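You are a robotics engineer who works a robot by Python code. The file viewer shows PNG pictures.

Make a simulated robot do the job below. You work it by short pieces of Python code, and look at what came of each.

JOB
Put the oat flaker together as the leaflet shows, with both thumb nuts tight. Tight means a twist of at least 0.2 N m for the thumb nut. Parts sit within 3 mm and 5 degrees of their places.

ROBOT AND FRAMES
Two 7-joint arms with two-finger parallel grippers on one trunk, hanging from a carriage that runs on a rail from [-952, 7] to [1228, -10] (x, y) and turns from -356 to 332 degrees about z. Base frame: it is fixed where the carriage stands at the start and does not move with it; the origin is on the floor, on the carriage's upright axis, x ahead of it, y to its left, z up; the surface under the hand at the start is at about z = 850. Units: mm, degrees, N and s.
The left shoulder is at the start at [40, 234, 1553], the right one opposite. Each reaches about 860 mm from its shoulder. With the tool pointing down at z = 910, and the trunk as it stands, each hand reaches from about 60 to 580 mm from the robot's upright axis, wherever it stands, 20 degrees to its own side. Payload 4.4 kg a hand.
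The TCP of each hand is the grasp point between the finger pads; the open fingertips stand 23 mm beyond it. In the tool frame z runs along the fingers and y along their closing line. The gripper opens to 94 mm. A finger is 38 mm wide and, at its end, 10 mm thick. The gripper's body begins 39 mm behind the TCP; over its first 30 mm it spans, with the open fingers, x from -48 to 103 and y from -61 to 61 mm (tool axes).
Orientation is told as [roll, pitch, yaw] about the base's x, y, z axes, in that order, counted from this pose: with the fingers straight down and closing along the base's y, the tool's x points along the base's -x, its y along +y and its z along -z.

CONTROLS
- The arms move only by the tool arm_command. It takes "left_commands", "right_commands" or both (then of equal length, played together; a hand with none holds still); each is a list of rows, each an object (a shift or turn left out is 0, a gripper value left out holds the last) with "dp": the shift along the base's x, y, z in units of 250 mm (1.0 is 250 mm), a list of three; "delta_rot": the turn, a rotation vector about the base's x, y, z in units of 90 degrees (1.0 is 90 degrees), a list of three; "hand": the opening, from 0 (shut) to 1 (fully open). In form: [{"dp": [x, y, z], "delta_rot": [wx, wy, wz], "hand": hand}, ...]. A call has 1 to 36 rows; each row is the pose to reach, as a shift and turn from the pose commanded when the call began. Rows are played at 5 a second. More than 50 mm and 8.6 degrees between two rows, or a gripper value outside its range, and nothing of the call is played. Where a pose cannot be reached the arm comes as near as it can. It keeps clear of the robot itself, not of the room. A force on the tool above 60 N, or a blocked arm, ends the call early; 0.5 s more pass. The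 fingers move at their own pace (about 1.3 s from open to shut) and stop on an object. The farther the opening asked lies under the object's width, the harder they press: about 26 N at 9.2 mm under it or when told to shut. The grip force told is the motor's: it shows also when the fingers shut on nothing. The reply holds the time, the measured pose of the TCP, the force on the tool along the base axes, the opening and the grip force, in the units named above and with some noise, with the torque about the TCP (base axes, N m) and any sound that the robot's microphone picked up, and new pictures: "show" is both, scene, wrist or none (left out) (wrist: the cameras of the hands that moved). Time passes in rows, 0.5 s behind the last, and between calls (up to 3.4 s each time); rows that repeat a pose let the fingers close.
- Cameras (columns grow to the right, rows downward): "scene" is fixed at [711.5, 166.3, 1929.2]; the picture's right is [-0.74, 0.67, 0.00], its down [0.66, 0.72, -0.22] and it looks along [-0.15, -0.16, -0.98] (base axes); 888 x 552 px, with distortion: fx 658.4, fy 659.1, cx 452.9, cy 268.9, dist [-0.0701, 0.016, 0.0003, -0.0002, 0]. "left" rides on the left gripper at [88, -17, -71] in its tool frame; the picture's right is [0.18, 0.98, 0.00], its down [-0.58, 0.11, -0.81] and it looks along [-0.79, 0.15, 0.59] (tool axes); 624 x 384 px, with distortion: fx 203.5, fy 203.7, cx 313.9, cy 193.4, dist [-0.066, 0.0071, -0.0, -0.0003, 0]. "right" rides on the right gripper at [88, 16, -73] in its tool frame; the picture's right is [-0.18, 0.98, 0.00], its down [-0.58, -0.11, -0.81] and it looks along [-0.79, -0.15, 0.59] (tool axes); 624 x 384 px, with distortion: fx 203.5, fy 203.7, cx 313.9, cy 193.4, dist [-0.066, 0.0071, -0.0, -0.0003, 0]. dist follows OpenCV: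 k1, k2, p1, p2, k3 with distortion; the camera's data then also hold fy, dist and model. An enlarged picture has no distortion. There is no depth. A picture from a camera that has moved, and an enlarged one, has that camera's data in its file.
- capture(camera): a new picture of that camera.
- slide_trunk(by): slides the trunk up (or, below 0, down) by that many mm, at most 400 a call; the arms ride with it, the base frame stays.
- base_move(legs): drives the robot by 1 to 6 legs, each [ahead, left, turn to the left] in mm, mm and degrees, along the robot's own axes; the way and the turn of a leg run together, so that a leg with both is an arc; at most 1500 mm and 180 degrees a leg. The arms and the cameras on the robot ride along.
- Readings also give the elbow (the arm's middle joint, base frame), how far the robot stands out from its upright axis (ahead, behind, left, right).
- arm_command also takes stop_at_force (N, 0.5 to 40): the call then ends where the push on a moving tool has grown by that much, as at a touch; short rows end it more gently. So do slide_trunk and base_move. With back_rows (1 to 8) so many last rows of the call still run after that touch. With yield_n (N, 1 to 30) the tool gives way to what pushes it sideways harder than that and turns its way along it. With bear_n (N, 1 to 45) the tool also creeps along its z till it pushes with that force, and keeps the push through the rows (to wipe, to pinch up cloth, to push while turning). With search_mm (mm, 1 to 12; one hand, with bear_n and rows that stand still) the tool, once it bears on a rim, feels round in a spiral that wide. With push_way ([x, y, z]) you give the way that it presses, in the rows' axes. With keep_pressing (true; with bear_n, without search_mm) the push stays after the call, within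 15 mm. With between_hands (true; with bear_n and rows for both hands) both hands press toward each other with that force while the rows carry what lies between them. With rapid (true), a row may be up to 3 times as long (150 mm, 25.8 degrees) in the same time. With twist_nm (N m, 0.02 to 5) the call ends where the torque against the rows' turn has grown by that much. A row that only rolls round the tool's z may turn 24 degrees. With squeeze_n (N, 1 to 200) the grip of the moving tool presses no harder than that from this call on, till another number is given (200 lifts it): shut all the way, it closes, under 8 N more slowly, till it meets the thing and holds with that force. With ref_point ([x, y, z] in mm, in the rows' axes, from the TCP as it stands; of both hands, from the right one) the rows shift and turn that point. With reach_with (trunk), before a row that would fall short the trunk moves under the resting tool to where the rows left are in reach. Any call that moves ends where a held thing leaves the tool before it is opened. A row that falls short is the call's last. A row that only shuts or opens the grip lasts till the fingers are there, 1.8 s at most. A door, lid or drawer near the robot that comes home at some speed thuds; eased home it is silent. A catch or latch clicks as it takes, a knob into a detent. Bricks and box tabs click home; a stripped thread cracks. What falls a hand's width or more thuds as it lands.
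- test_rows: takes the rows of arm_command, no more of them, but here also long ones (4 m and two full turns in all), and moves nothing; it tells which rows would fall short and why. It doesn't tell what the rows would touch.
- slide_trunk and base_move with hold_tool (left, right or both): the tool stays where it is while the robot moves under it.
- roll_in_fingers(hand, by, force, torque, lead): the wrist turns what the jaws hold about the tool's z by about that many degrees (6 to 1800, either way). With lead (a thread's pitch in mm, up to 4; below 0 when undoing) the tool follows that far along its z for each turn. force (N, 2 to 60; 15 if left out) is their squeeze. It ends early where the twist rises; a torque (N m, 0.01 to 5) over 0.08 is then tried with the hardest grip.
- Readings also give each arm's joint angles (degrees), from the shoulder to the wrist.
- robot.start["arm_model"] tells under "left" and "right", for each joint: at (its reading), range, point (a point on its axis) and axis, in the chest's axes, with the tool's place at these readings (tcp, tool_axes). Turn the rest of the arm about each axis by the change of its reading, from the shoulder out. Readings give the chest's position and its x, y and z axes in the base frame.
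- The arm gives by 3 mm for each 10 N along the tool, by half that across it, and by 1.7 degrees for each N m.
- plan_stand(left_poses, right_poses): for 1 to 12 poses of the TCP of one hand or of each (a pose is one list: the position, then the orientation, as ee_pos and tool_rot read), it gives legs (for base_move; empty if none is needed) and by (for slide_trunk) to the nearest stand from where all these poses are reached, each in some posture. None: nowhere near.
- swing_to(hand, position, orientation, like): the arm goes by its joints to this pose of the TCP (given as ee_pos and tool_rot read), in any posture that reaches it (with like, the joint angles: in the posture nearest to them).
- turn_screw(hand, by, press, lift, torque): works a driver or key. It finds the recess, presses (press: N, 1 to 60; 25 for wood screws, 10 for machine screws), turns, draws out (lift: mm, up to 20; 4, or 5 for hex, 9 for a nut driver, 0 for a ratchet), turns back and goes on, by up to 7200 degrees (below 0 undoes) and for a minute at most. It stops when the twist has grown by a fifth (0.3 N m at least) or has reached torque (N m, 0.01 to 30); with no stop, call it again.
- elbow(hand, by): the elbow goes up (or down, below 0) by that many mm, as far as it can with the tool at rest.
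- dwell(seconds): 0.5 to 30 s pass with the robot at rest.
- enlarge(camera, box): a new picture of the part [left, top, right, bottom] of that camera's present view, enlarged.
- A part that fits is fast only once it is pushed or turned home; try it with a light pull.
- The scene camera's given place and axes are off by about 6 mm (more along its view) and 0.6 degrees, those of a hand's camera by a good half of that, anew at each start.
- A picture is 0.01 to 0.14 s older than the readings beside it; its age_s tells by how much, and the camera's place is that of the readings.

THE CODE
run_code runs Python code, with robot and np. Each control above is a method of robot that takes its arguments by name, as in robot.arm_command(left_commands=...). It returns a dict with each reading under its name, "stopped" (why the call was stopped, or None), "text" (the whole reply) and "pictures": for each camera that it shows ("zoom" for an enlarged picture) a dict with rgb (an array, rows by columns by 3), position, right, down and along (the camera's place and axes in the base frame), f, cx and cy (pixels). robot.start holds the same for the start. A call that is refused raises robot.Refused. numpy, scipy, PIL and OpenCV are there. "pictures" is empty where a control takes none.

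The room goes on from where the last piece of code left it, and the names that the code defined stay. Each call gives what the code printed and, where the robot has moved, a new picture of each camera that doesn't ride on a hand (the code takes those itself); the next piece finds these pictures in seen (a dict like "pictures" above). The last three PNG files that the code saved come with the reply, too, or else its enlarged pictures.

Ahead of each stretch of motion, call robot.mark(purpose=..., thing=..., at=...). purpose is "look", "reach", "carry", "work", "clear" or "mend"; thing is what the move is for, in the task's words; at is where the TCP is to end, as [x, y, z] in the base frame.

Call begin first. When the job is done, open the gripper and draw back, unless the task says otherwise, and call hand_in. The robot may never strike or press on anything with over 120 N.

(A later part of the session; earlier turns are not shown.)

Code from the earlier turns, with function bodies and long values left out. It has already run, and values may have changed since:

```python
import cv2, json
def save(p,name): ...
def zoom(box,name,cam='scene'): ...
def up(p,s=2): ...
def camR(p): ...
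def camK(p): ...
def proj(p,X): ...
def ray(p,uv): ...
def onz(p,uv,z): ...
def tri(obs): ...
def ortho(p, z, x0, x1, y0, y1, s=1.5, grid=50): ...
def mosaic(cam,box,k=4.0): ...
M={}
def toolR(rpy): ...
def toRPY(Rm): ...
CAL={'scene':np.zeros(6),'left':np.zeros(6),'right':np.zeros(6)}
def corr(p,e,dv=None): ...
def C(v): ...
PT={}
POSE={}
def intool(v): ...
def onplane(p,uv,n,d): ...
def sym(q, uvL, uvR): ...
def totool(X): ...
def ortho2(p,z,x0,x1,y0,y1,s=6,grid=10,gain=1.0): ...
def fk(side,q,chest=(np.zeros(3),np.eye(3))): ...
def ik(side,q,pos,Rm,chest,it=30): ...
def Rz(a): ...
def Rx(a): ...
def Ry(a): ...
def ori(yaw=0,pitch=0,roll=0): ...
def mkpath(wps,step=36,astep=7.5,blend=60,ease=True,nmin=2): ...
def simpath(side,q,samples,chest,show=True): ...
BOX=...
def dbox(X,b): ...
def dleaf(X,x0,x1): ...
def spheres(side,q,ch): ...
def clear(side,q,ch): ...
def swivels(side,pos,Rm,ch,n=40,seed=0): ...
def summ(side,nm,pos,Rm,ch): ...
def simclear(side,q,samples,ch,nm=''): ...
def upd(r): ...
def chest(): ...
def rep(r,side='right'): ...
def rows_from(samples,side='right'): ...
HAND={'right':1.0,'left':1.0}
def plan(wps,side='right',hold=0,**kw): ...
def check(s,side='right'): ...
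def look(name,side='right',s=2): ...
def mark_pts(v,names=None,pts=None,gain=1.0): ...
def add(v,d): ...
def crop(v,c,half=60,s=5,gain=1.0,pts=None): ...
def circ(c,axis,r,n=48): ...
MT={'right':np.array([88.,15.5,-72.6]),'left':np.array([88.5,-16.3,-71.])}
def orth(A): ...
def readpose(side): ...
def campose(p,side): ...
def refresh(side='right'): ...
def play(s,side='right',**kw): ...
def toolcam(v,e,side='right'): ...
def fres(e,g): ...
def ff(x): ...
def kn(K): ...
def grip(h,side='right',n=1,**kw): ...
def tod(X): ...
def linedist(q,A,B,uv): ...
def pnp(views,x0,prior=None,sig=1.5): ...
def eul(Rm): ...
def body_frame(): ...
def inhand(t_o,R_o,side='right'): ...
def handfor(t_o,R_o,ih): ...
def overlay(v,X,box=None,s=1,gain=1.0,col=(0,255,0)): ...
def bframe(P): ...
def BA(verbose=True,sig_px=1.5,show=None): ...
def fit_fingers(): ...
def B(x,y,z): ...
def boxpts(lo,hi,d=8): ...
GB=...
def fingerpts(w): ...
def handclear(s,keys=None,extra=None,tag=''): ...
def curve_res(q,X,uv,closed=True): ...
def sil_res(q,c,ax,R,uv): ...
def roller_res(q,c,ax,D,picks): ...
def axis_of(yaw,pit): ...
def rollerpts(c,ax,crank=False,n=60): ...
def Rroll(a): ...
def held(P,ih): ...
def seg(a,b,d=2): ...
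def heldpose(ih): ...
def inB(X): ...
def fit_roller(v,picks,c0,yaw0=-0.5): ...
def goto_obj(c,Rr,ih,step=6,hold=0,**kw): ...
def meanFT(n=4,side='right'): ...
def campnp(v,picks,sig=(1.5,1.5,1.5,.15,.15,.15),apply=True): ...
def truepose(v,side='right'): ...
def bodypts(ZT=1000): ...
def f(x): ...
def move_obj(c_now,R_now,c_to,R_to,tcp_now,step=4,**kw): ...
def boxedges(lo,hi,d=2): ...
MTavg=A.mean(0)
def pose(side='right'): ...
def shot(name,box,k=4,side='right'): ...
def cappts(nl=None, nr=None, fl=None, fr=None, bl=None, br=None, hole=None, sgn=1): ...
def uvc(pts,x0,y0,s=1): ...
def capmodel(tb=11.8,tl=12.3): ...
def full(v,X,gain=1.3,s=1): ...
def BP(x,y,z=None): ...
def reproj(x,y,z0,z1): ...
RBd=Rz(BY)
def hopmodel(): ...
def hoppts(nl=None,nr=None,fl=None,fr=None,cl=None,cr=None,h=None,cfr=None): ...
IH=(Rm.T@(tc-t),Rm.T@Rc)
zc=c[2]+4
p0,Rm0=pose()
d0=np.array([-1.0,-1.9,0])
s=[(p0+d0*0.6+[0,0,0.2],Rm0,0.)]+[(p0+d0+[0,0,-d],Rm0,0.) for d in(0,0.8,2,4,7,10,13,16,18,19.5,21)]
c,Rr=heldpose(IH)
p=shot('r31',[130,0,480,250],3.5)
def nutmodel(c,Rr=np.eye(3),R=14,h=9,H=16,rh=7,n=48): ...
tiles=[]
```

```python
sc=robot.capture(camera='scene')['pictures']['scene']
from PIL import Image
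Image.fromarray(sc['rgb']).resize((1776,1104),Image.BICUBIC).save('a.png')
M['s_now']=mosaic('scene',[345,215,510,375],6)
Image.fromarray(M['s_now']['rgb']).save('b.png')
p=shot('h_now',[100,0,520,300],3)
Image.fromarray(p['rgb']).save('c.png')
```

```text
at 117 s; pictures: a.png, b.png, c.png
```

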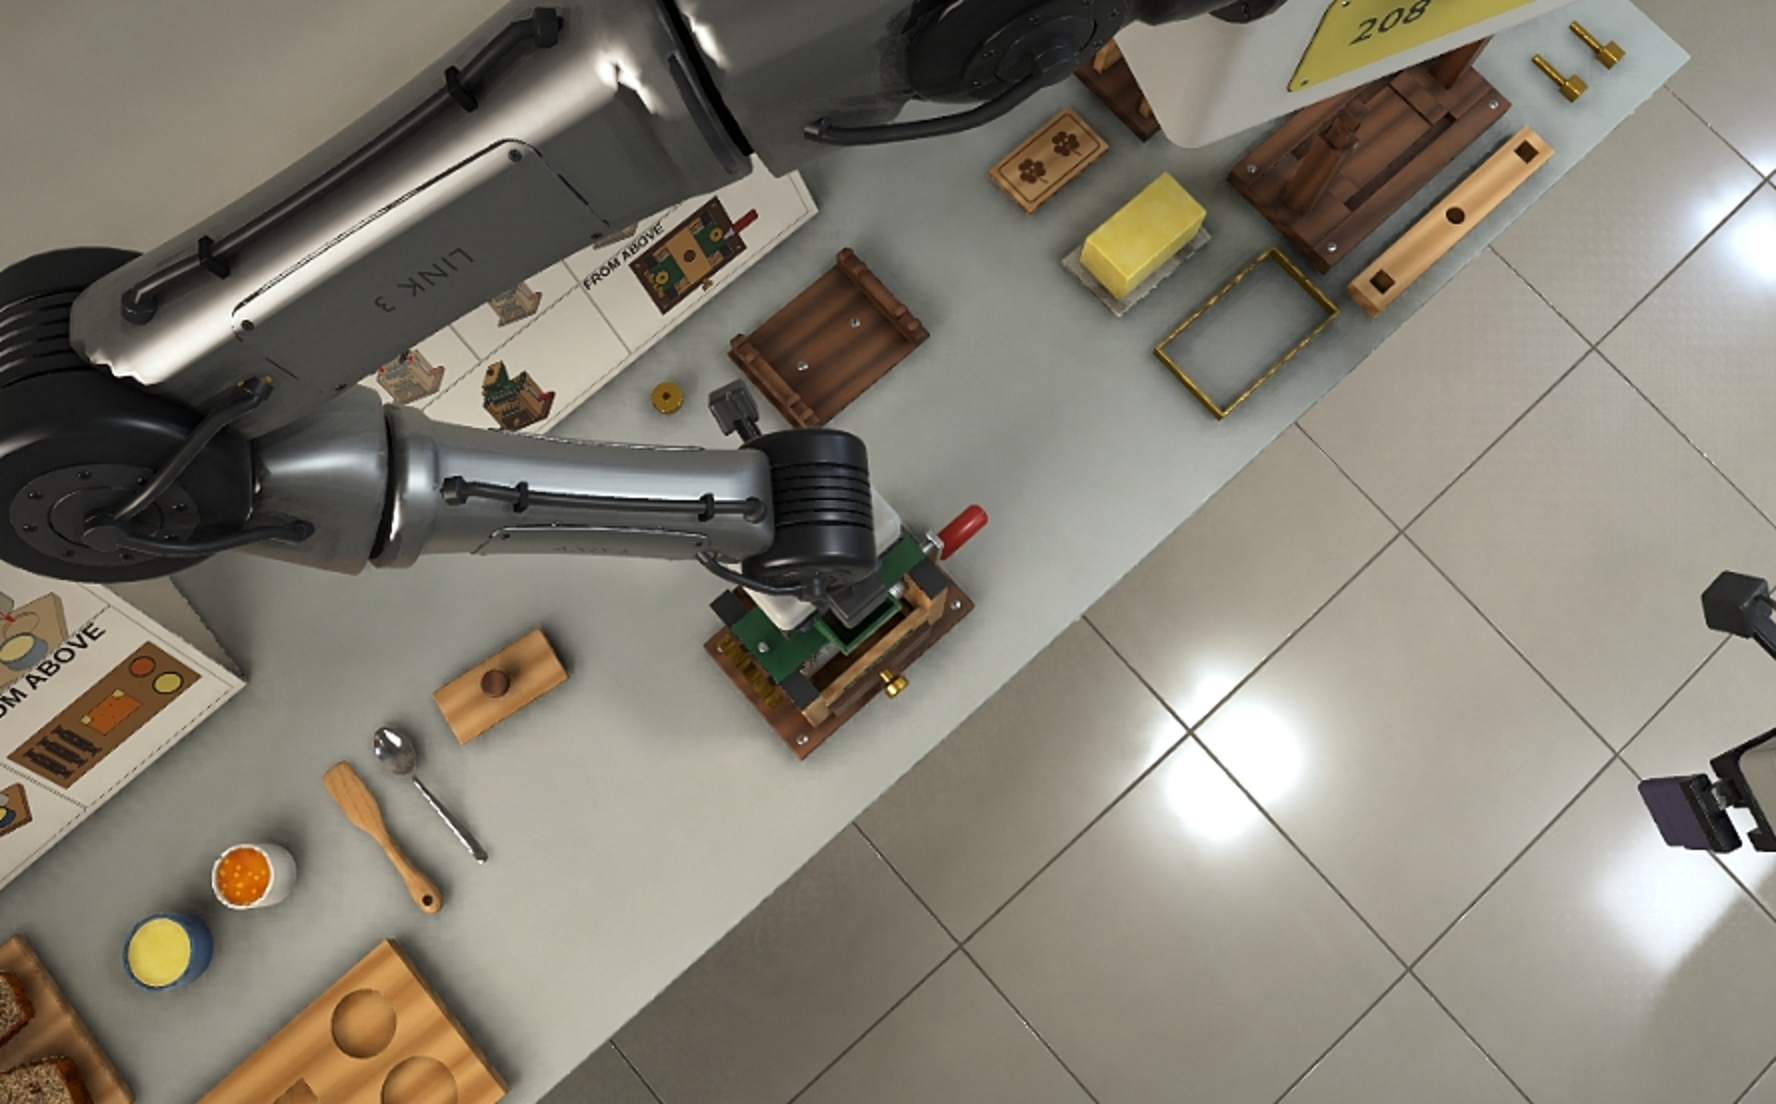

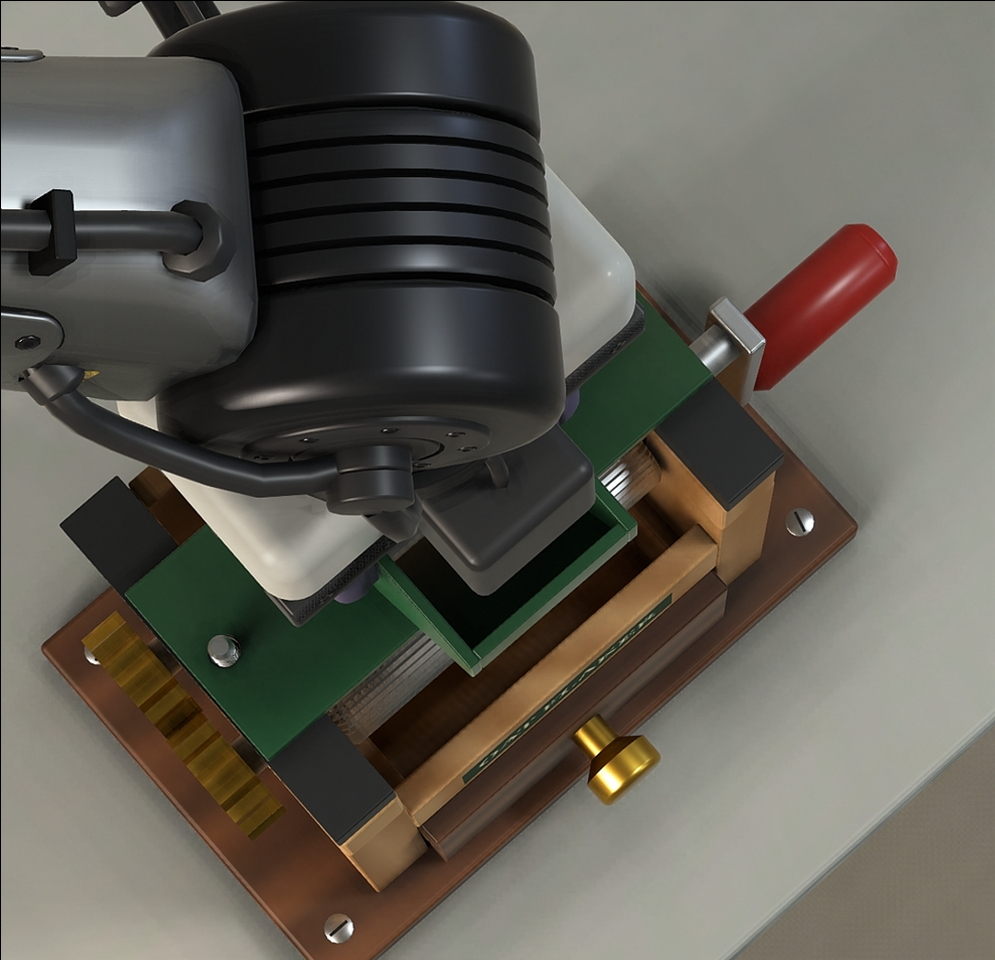

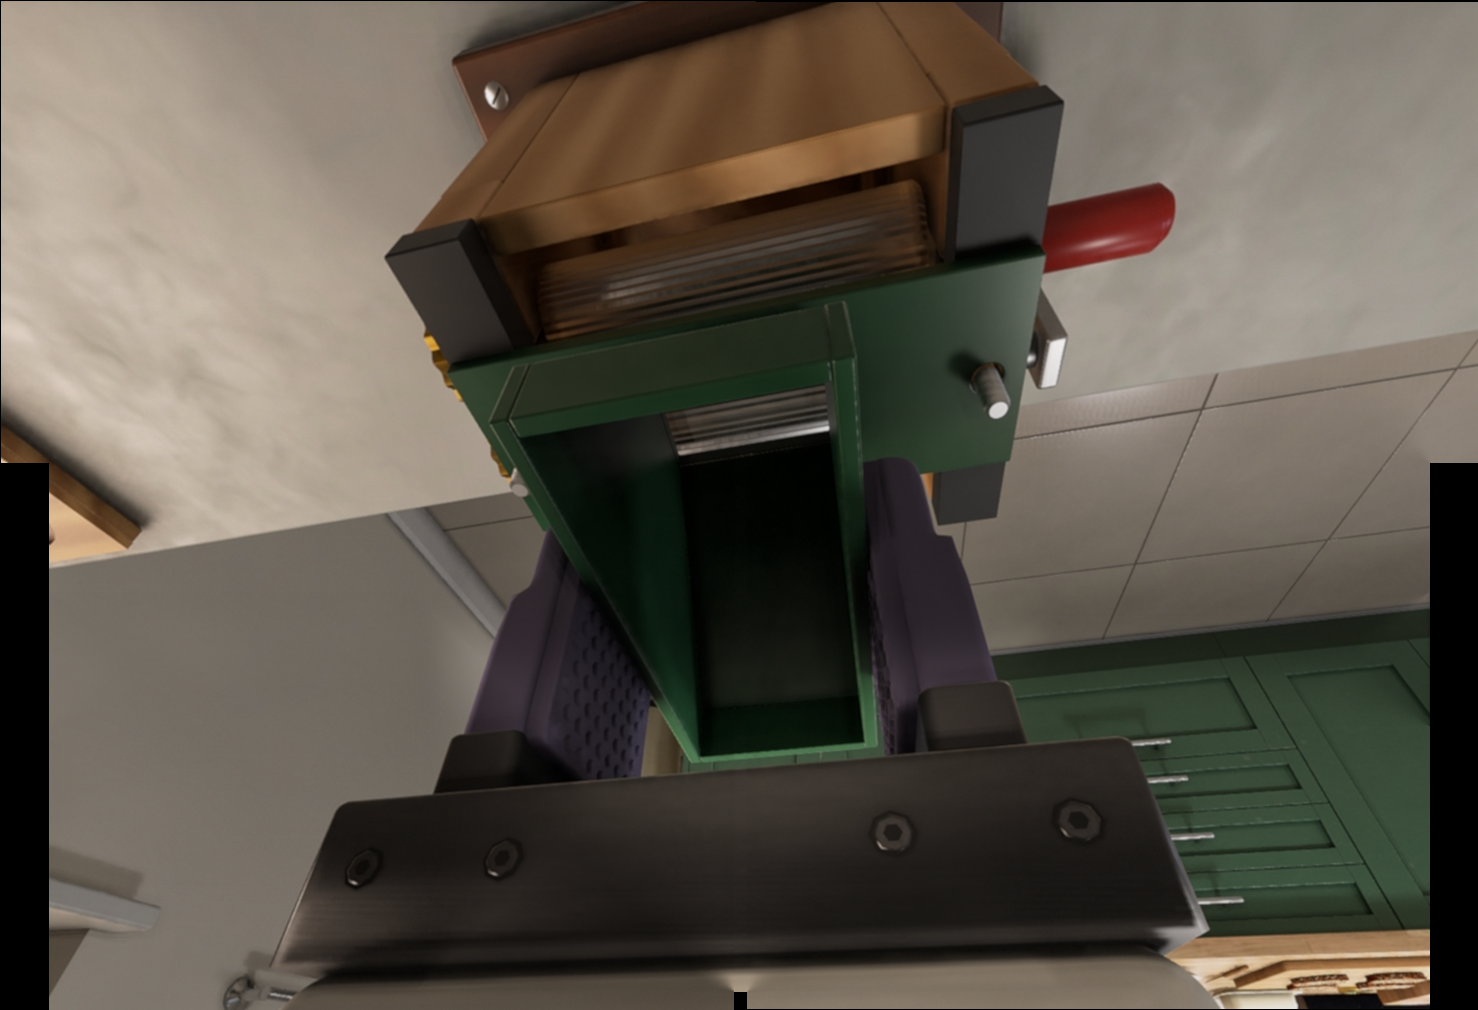

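```python
BOX['hopper']=([609.3,-40.5,1011],[657.6,60,1085.7]); BOX['flange']=([564,-17,1011],[702.6,36.5,1015])
BOX['base']=([538,-53,849],[729,73,863.5])
p0,Rm0=pose()
N1=PT['nut1'].copy()
sA=[(p0,Rm0,0.68)]+mkpath([(p0,Rm0,0.68),(p0+[0,0,36],Rm0,0.68)],step=16,ease=False)
handclear(sA)
pre=np.array([N1[0],N1[1],883.3+28])
sB=mkpath([(p0+[0,0,36],Rm0,0.68),(np.array([628,-110,1125.]),ori(125),0.6),(np.array([N1[0]+2,-225,990.]),ori(175),0.5),(pre,ori(180),0.5)],step=36,astep=7.5,blend=60)
handclear(sB)
check(sA+sB)
```

```text
8hoppe 8hoppe 9hoppe 18hoppe
 18hoppe 17hoppe 17hoppe 16hoppe 19hoppe 33hoppe 49hoppe 61hoppe 68hoppe 83hoppe 101hoppe 98leaf 77leaf 51cradl 35cradl 32cradl
20 rows; every row is in reach
  sim err 0.0 q [-19.  62. -86.  92. -30. -33.   6.] elb [ 765. -204. 1361.] clr 103 leaf
at 117 s; pictures: scene
```

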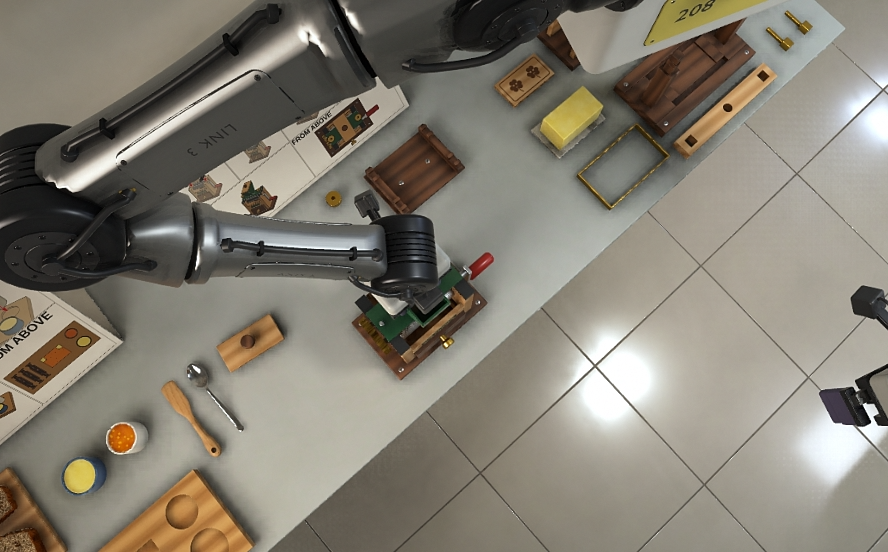

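```python
robot.mark(purpose='clear',thing='hopper',at=(p0+[0,0,36]).tolist())
r=play(sA)
p=shot('hop_rel',[100,0,520,300],3)
robot.mark(purpose='reach',thing='thumb nut',at=[float(N1[0]),float(N1[1]),883.5])
sB=plan([(np.array([628,-110,1125.]),ori(125),0.6),(np.array([N1[0]+2,-225,990.]),ori(175),0.5),(pre,ori(180),0.5)],step=38,astep=8,blend=60)
r=play(sB)
p=shot('n1a',[170,0,480,250],3.5)
save(M['hop_rel'],'a.png')
save(full('n1a',nutmodel(N1,R=13)),'b.png')
```

```text
t 119.2 stop None | pos [631.9, 10.8, 1123.8] rot [0.0, 0.0, 89.3] F [-0.3, -0.9, 0.2] T [0.01, -0.03, 0.0] w 63.6 gf 0.2
   q [-4.4, 83.9, -64.7, 139.0, 24.5, -57.9, 55.5] elbow [837.7, -150.6, 1480.8] chest [252.2, -2.7, 1552.8]
   > right joints allow a turn about the tool's z of: [120.0, -230.0]
   by camera [ 632.28    9.85 1125.  ] [-0.02 -0.04 89.33] | off goal [-1.17  1.59 -0.41] [-0.16 -0.03 -0.04] | read-cam [-0.38  0.95 -1.2 ]
t 122.9 stop None | pos [612.3, -235.6, 910.2] rot [0.0, 0.1, -180.1] F [-0.2, 0.3, -0.8] T [-0.02, 0.0, -0.03] w 46.4 gf 0.1
   q [-20.7, 62.1, -84.6, 92.0, -30.0, -32.9, 4.5] elbow [762.5, -206.0, 1362.0] chest [252.2, -2.7, 1552.8]
   > right joints allow a turn about the tool's z of: [340.0, -210.0]
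   by camera [ 613.01 -235.43  911.75] [  0.02   0.1  179.97] | off goal [ 0.32 -0.72  0.45] [-0.02 -0.1  -0.03] | read-cam [-0.71 -0.17 -1.55]
at 123 s; pictures: scene, a.png, b.png
```

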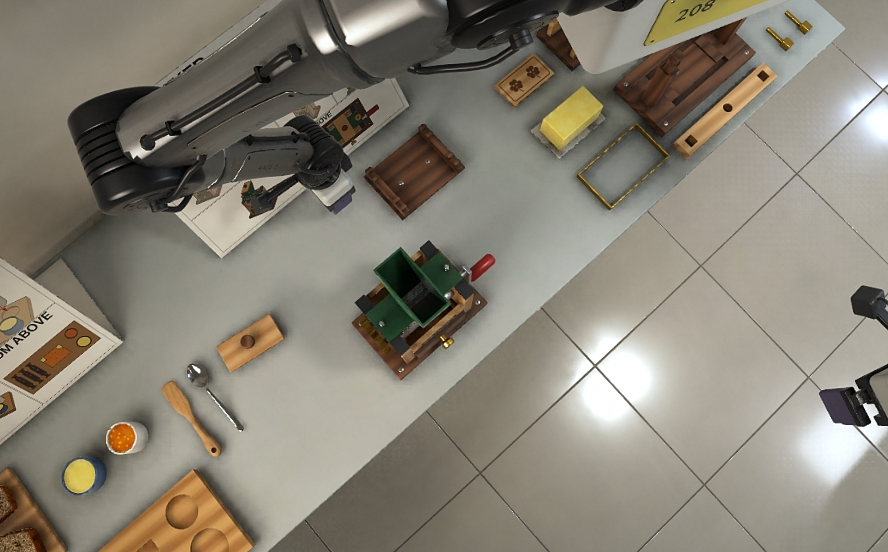

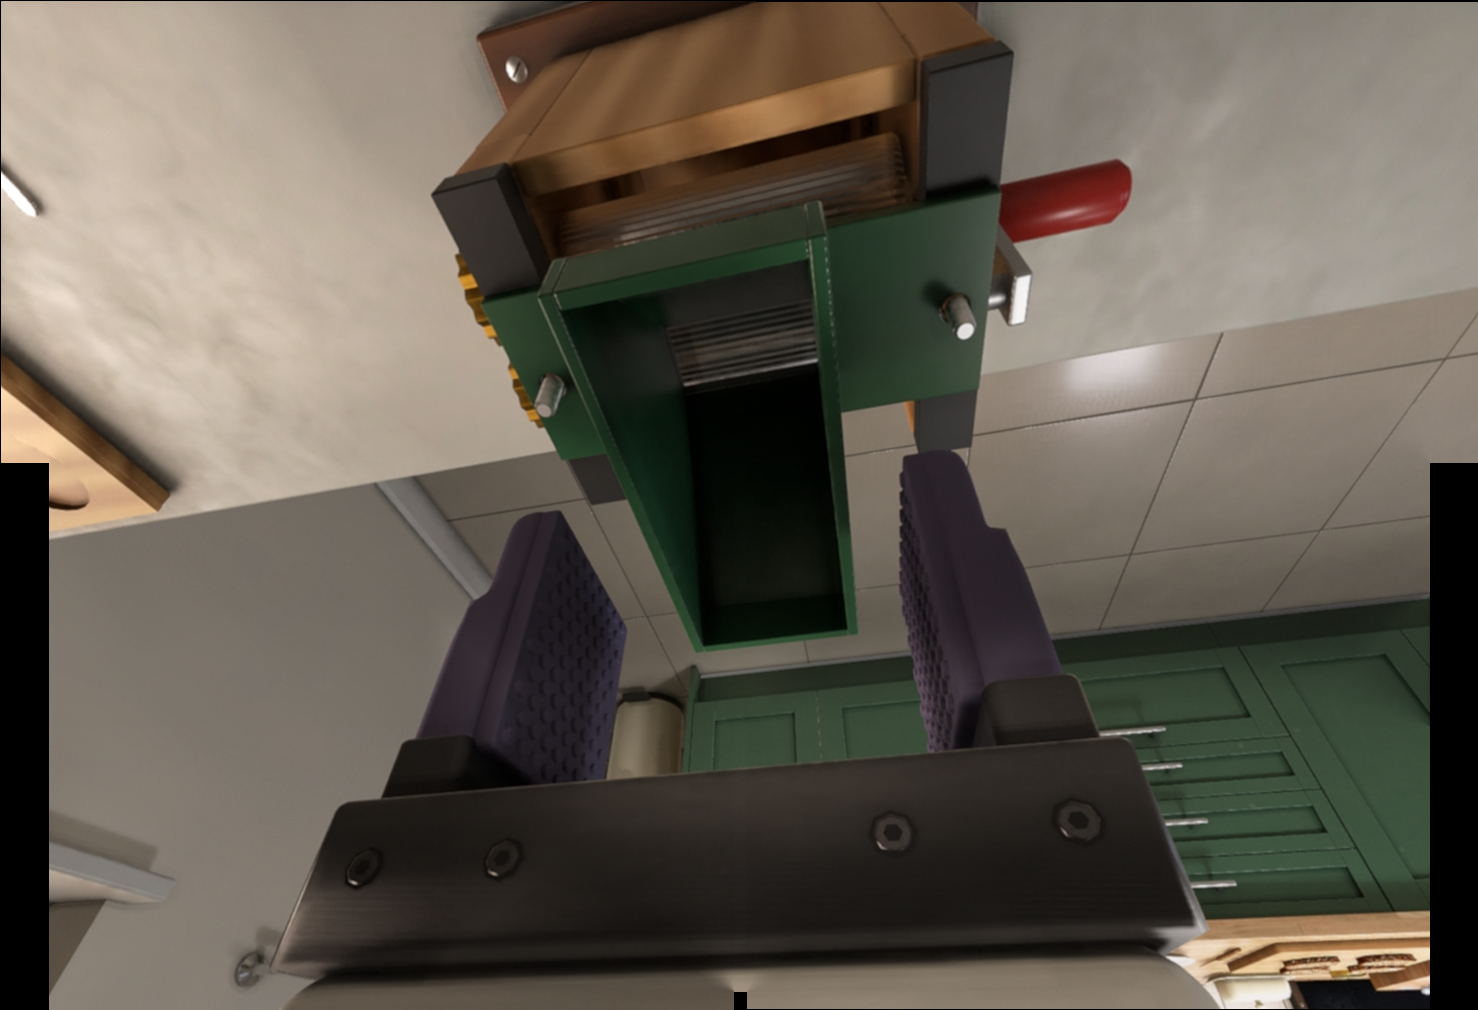

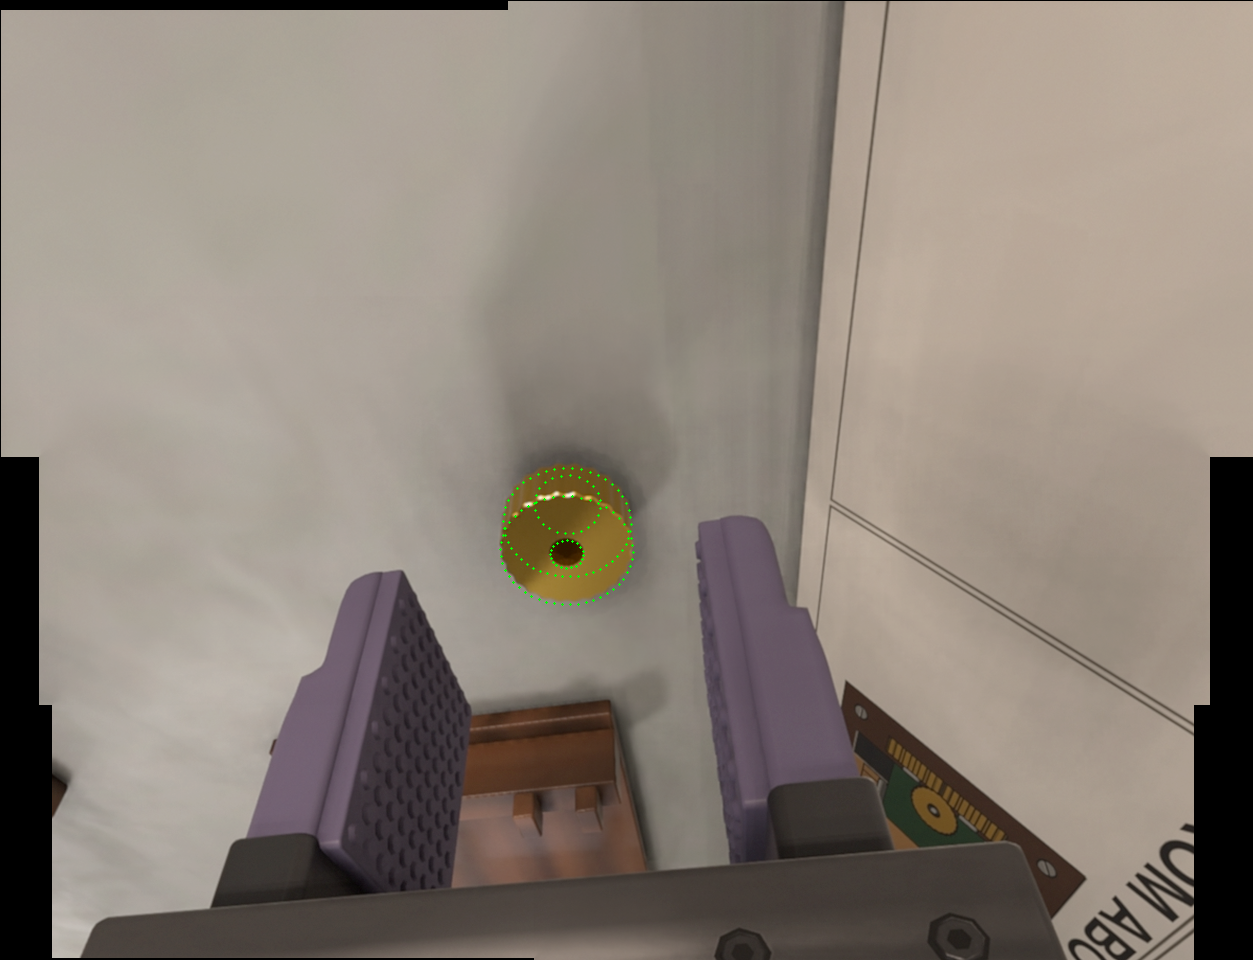

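```python
M['s_hop']=mosaic('scene',[345,215,510,375],6)
a=ortho2(C('s_hop'),1015,553,713,-30,50,s=9,grid=10,gain=1.5)
b=ortho2(C('s_hop'),1085.7,553,713,-50,70,s=9,grid=10,gain=1.5)
save(a,'a.png'); save(b,'b.png')
p=shot('n1z',[285,110,375,200],6)
save(overlay('n1z',nutmodel(N1+[0.3,0,0],R=13,h=10),s=3,gain=1.3),'c.png')
```

```text
at 123 s; pictures: a.png, b.png, c.png
```

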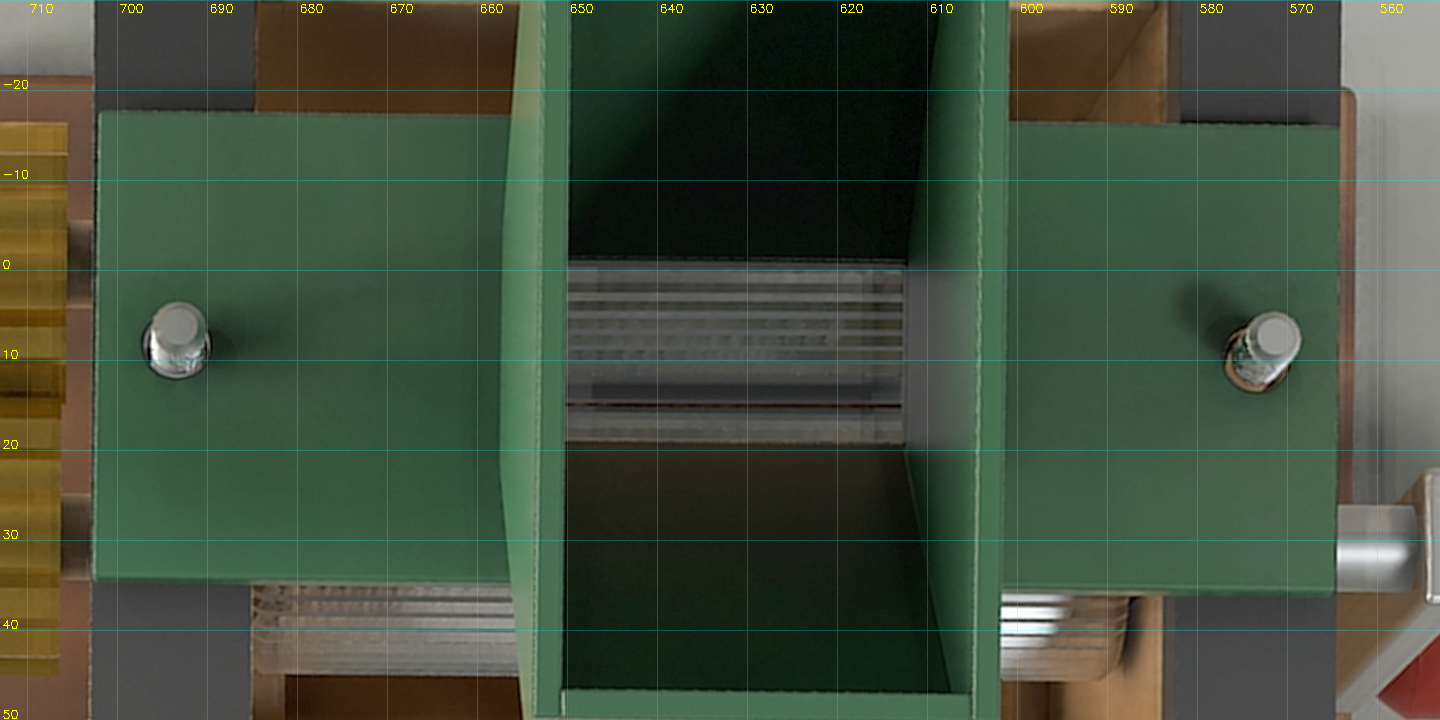

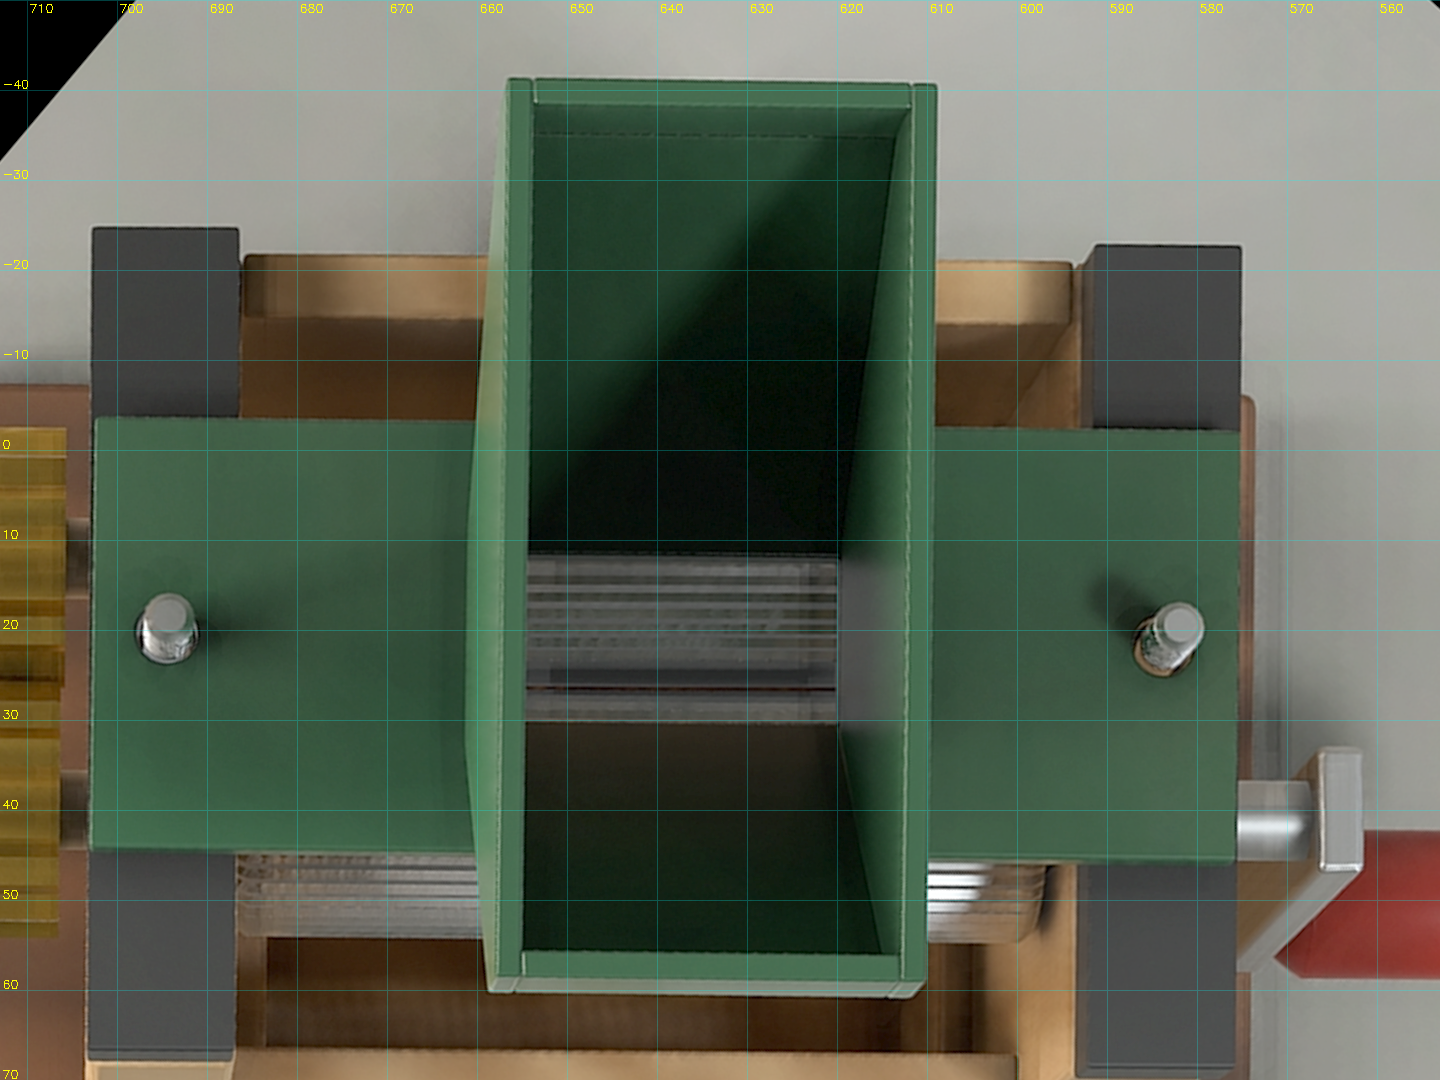

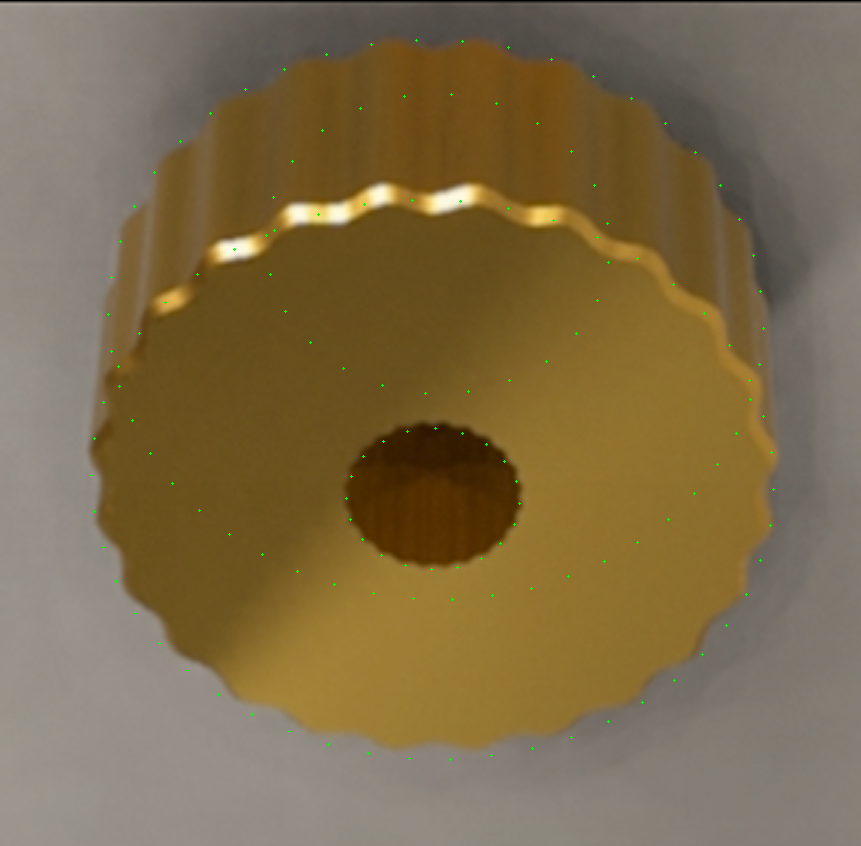

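```python
PT.update(tLb=np.array([656.8,-41.4,1085.7]),tRb=np.array([609.0,-40.6,1085.7]),tLf=np.array([658.0,58.4,1085.7]),tRf=np.array([610.2,59.2,1085.7]),
          gLb=np.array([702.3,-17.6,1015]),gRb=np.array([564.2,-16.1,1015]),gLf=np.array([702.8,34.3,1015]),gRf=np.array([564.7,35.8,1015]))
g=np.array([N1[0]+0.5,N1[1],882.6])
s=plan([(g,ori(180),0.40)],step=9)
s=s+[(g,ori(180),0.0)]
r=play(s)
p=shot('n1g',[230,120,430,300],5)
pos,Rm=pose()
save(full('n1g',nutmodel(N1+[0.5,0,0],R=13,h=10)),'b.png')
```

```text
t 125.5 stop None | pos [612.4, -234.3, 881.6] rot [0.3, -0.1, 180.1] F [0.4, 0.6, 0.0] T [0.01, 0.01, 0.0] w 24.6 gf 26.1
   q [-18.3, 58.2, -86.0, 85.0, -30.6, -29.7, 6.3] elbow [752.1, -202.5, 1341.0] chest [252.2, -2.7, 1552.7]
   > right joints allow a turn about the tool's z of: [340.0, -210.0]
   by camera [ 613.7 -234.   882.5] [   0.32   -0.13 -179.93] | off goal [ 0.51  0.71 -0.1 ] [-0.32  0.13  0.07] | read-cam [-1.3 -0.3 -0.9]
at 126 s; pictures: scene, b.png
```

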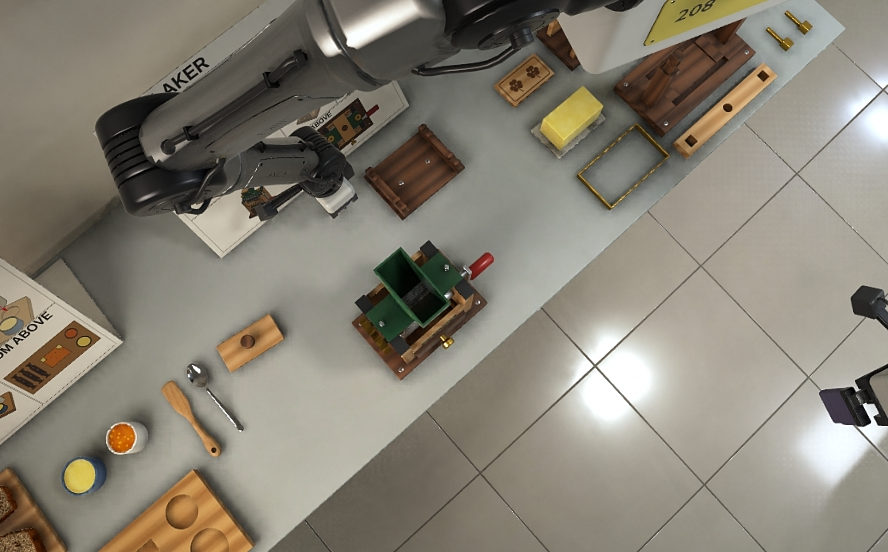

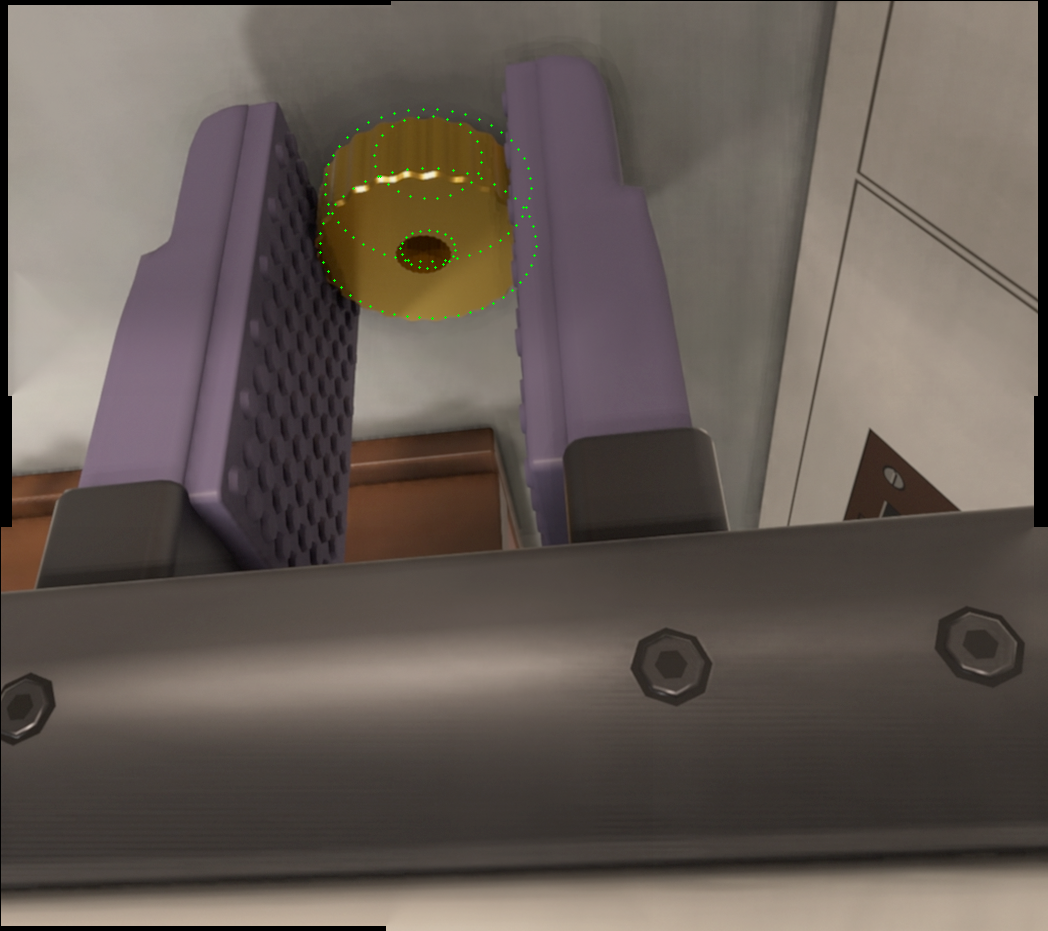

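```python
print(CAL); print(MT,MTavg)
p=shot('n1gz',[285,135,365,205],6)
save(crop('n1gz',np.array(p['rgb'].shape[1::-1])/2,half=150,s=4,gain=1.3),'a.png'); print(p['rgb'].shape)
SR=np.array([573.6,10.0,1029.3]); SL=np.array([693.5,9.2,1029.3])
hov=SR+[0,0,16+13+15.2]
pos,Rm=pose()
s=plan([(pos+[0,0,50],ori(182),0),(np.array([580,-150,1060.]),ori(225),0),(np.array([566,-30,1095.]),ori(265),0),(hov,ori(270),0)],step=36,astep=8,blend=60)
nutx=nutmodel([0,0,15.2],np.diag([1,-1,-1.]),R=13,h=10)
handclear(s,extra=nutx); check(s)
```

```text
{'scene': array([ 1.09, -4.67,  1.5 , -0.18,  0.31, -0.23]), 'left': array([-1.26,  4.28, -3.4 , -0.04, -0.48, -0.03]), 'right': array([ 2.06, -2.68, -0.15, -0.12, -0.2 ,  0.05])}
{'right': array([ 86.42,  16.42, -71.97]), 'left': array([ 88.5, -16.3, -71. ])} [ 87.33  16.53 -72.81]
(422, 632, 3)
 12table 34cradl 47cradl 63cradl 80cradl 78hoppe 62hoppe 37hoppe 32hoppe 41hoppe 39hoppe 20hoppe 21hoppe 21hoppe 18studR 13studR
16 rows; every row is in reach
  sim err 0.0 q [  19.   71.  -96.  134.   14.  -64. -113.] elb [ 827. -107. 1407.] clr 95 leaf
at 126 s; pictures: scene, a.png
```

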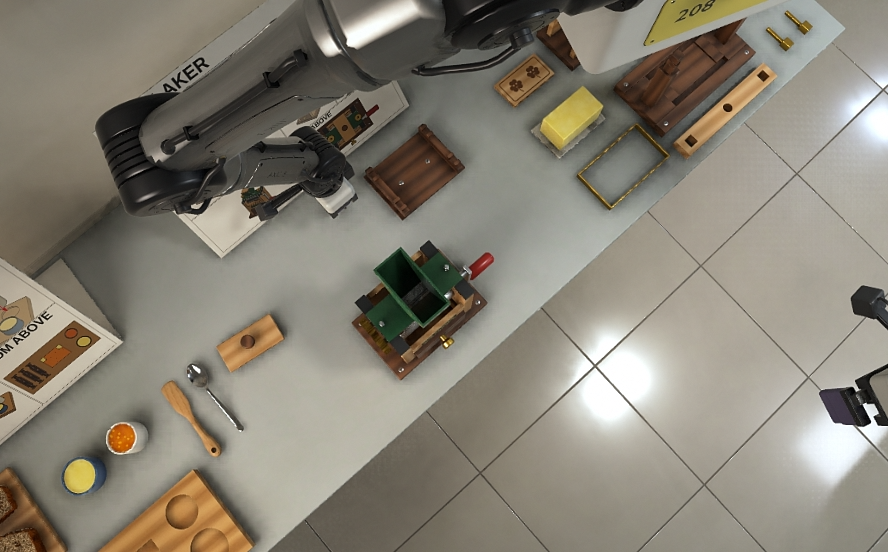

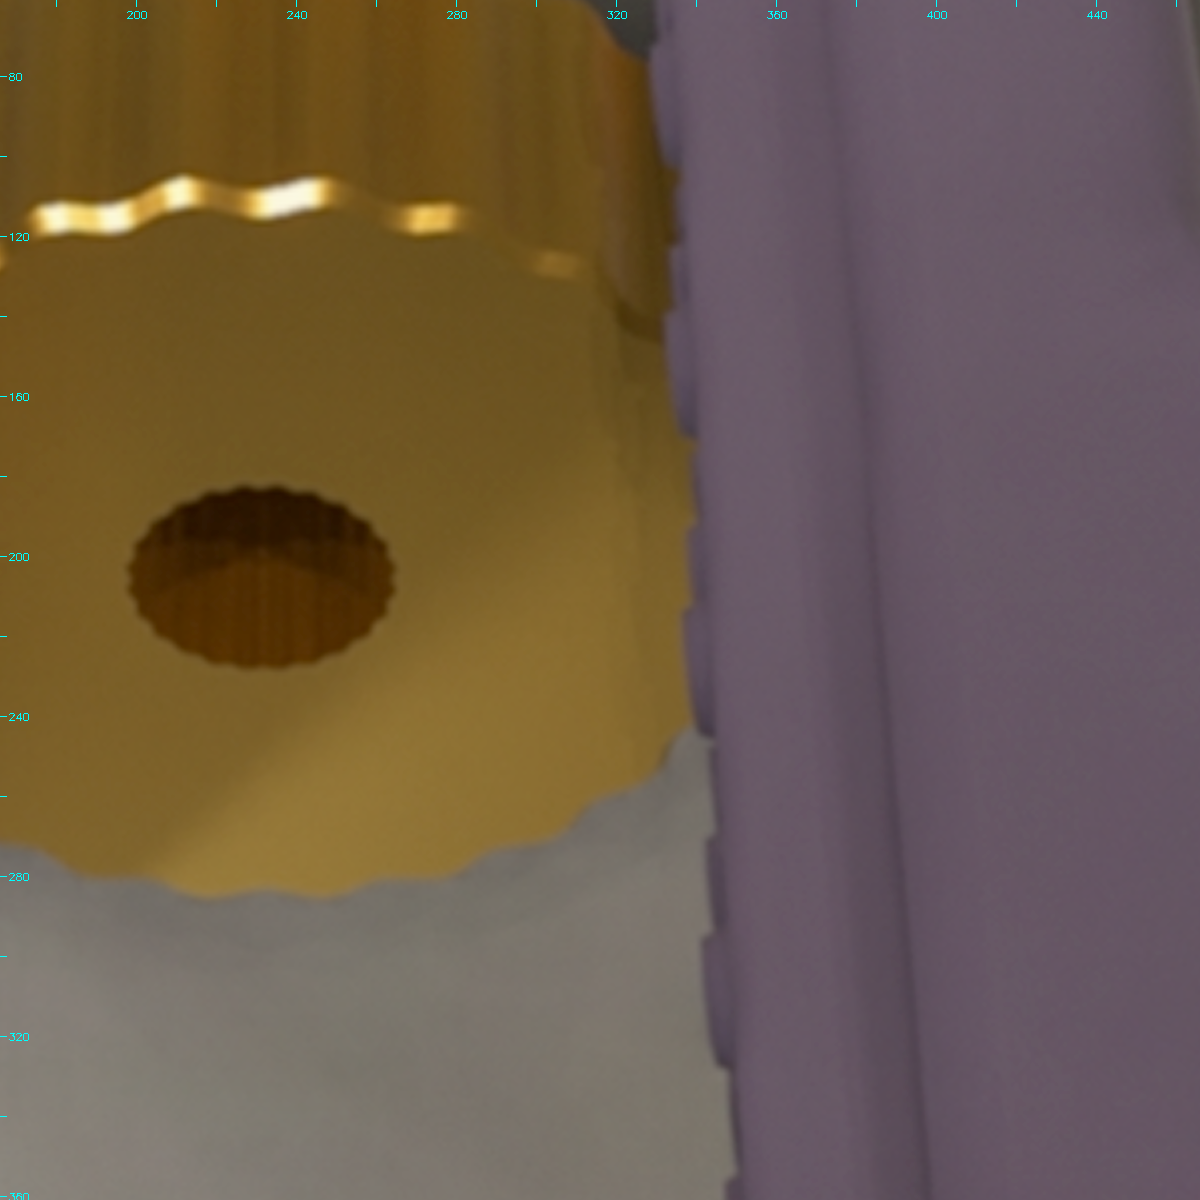

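```python
q=C('n1gz'); t,Rm=POSE['n1gz']
c=onz(q,[231.3,205.2],867.35); print('nut top',c,'in tool',Rm.T@(c-t))
NT=Rm.T@(c-t)
robot.mark(purpose='carry',thing='thumb nut',at=(SR+[0,0,31]).tolist())
hov=SR+[0,0,16+13]-ori(270)@NT
s=plan([(pos+[0,0,50],ori(182),0),(np.array([580,-150,1060.]),ori(225),0),(np.array([566,-30,1095.]),ori(265),0),(hov,ori(270),0)],step=36,astep=8,blend=60)
r=play(s)
p=shot('n1h',[170,20,450,240],4.5)
t,Rm=pose()
X=np.vstack([nutmodel(t+Rm@NT,R=13,h=10),circ(SR,[0,0,1],2.2,16),circ([SR[0],SR[1],1015],[0,0,1],3.7,20)]+[PT[k] for k in ('tLb','tRb','tLf','tRf','gLb','gRb','gLf','gRf','scrB','scrD','studL')])
save(full('n1h',X),'a.png')
```

```text
nut top [ 612.41 -233.99  867.35] in tool [-1.26 -0.09 15.16]
t 129.4 stop None | pos [571.6, 11.1, 1072.3] rot [-0.2, 0.1, -89.9] F [-0.2, -0.1, -0.4] T [-0.05, 0.02, -0.01] w 24.6 gf 25.7
   q [18.1, 70.5, -95.3, 134.3, 14.7, -63.8, -113.5] elbow [822.3, -103.5, 1399.8] chest [252.3, -2.6, 1552.1]
   > right joints allow a turn about the tool's z of: [360.0, -80.0]
   by camera [ 571.63   11.66 1073.43] [ -0.21   0.04 -89.98] | off goal [-2.06  0.4  -0.03] [0.04 0.21 0.02] | read-cam [-0.03 -0.56 -1.13]
at 129 s; pictures: scene, a.png
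```

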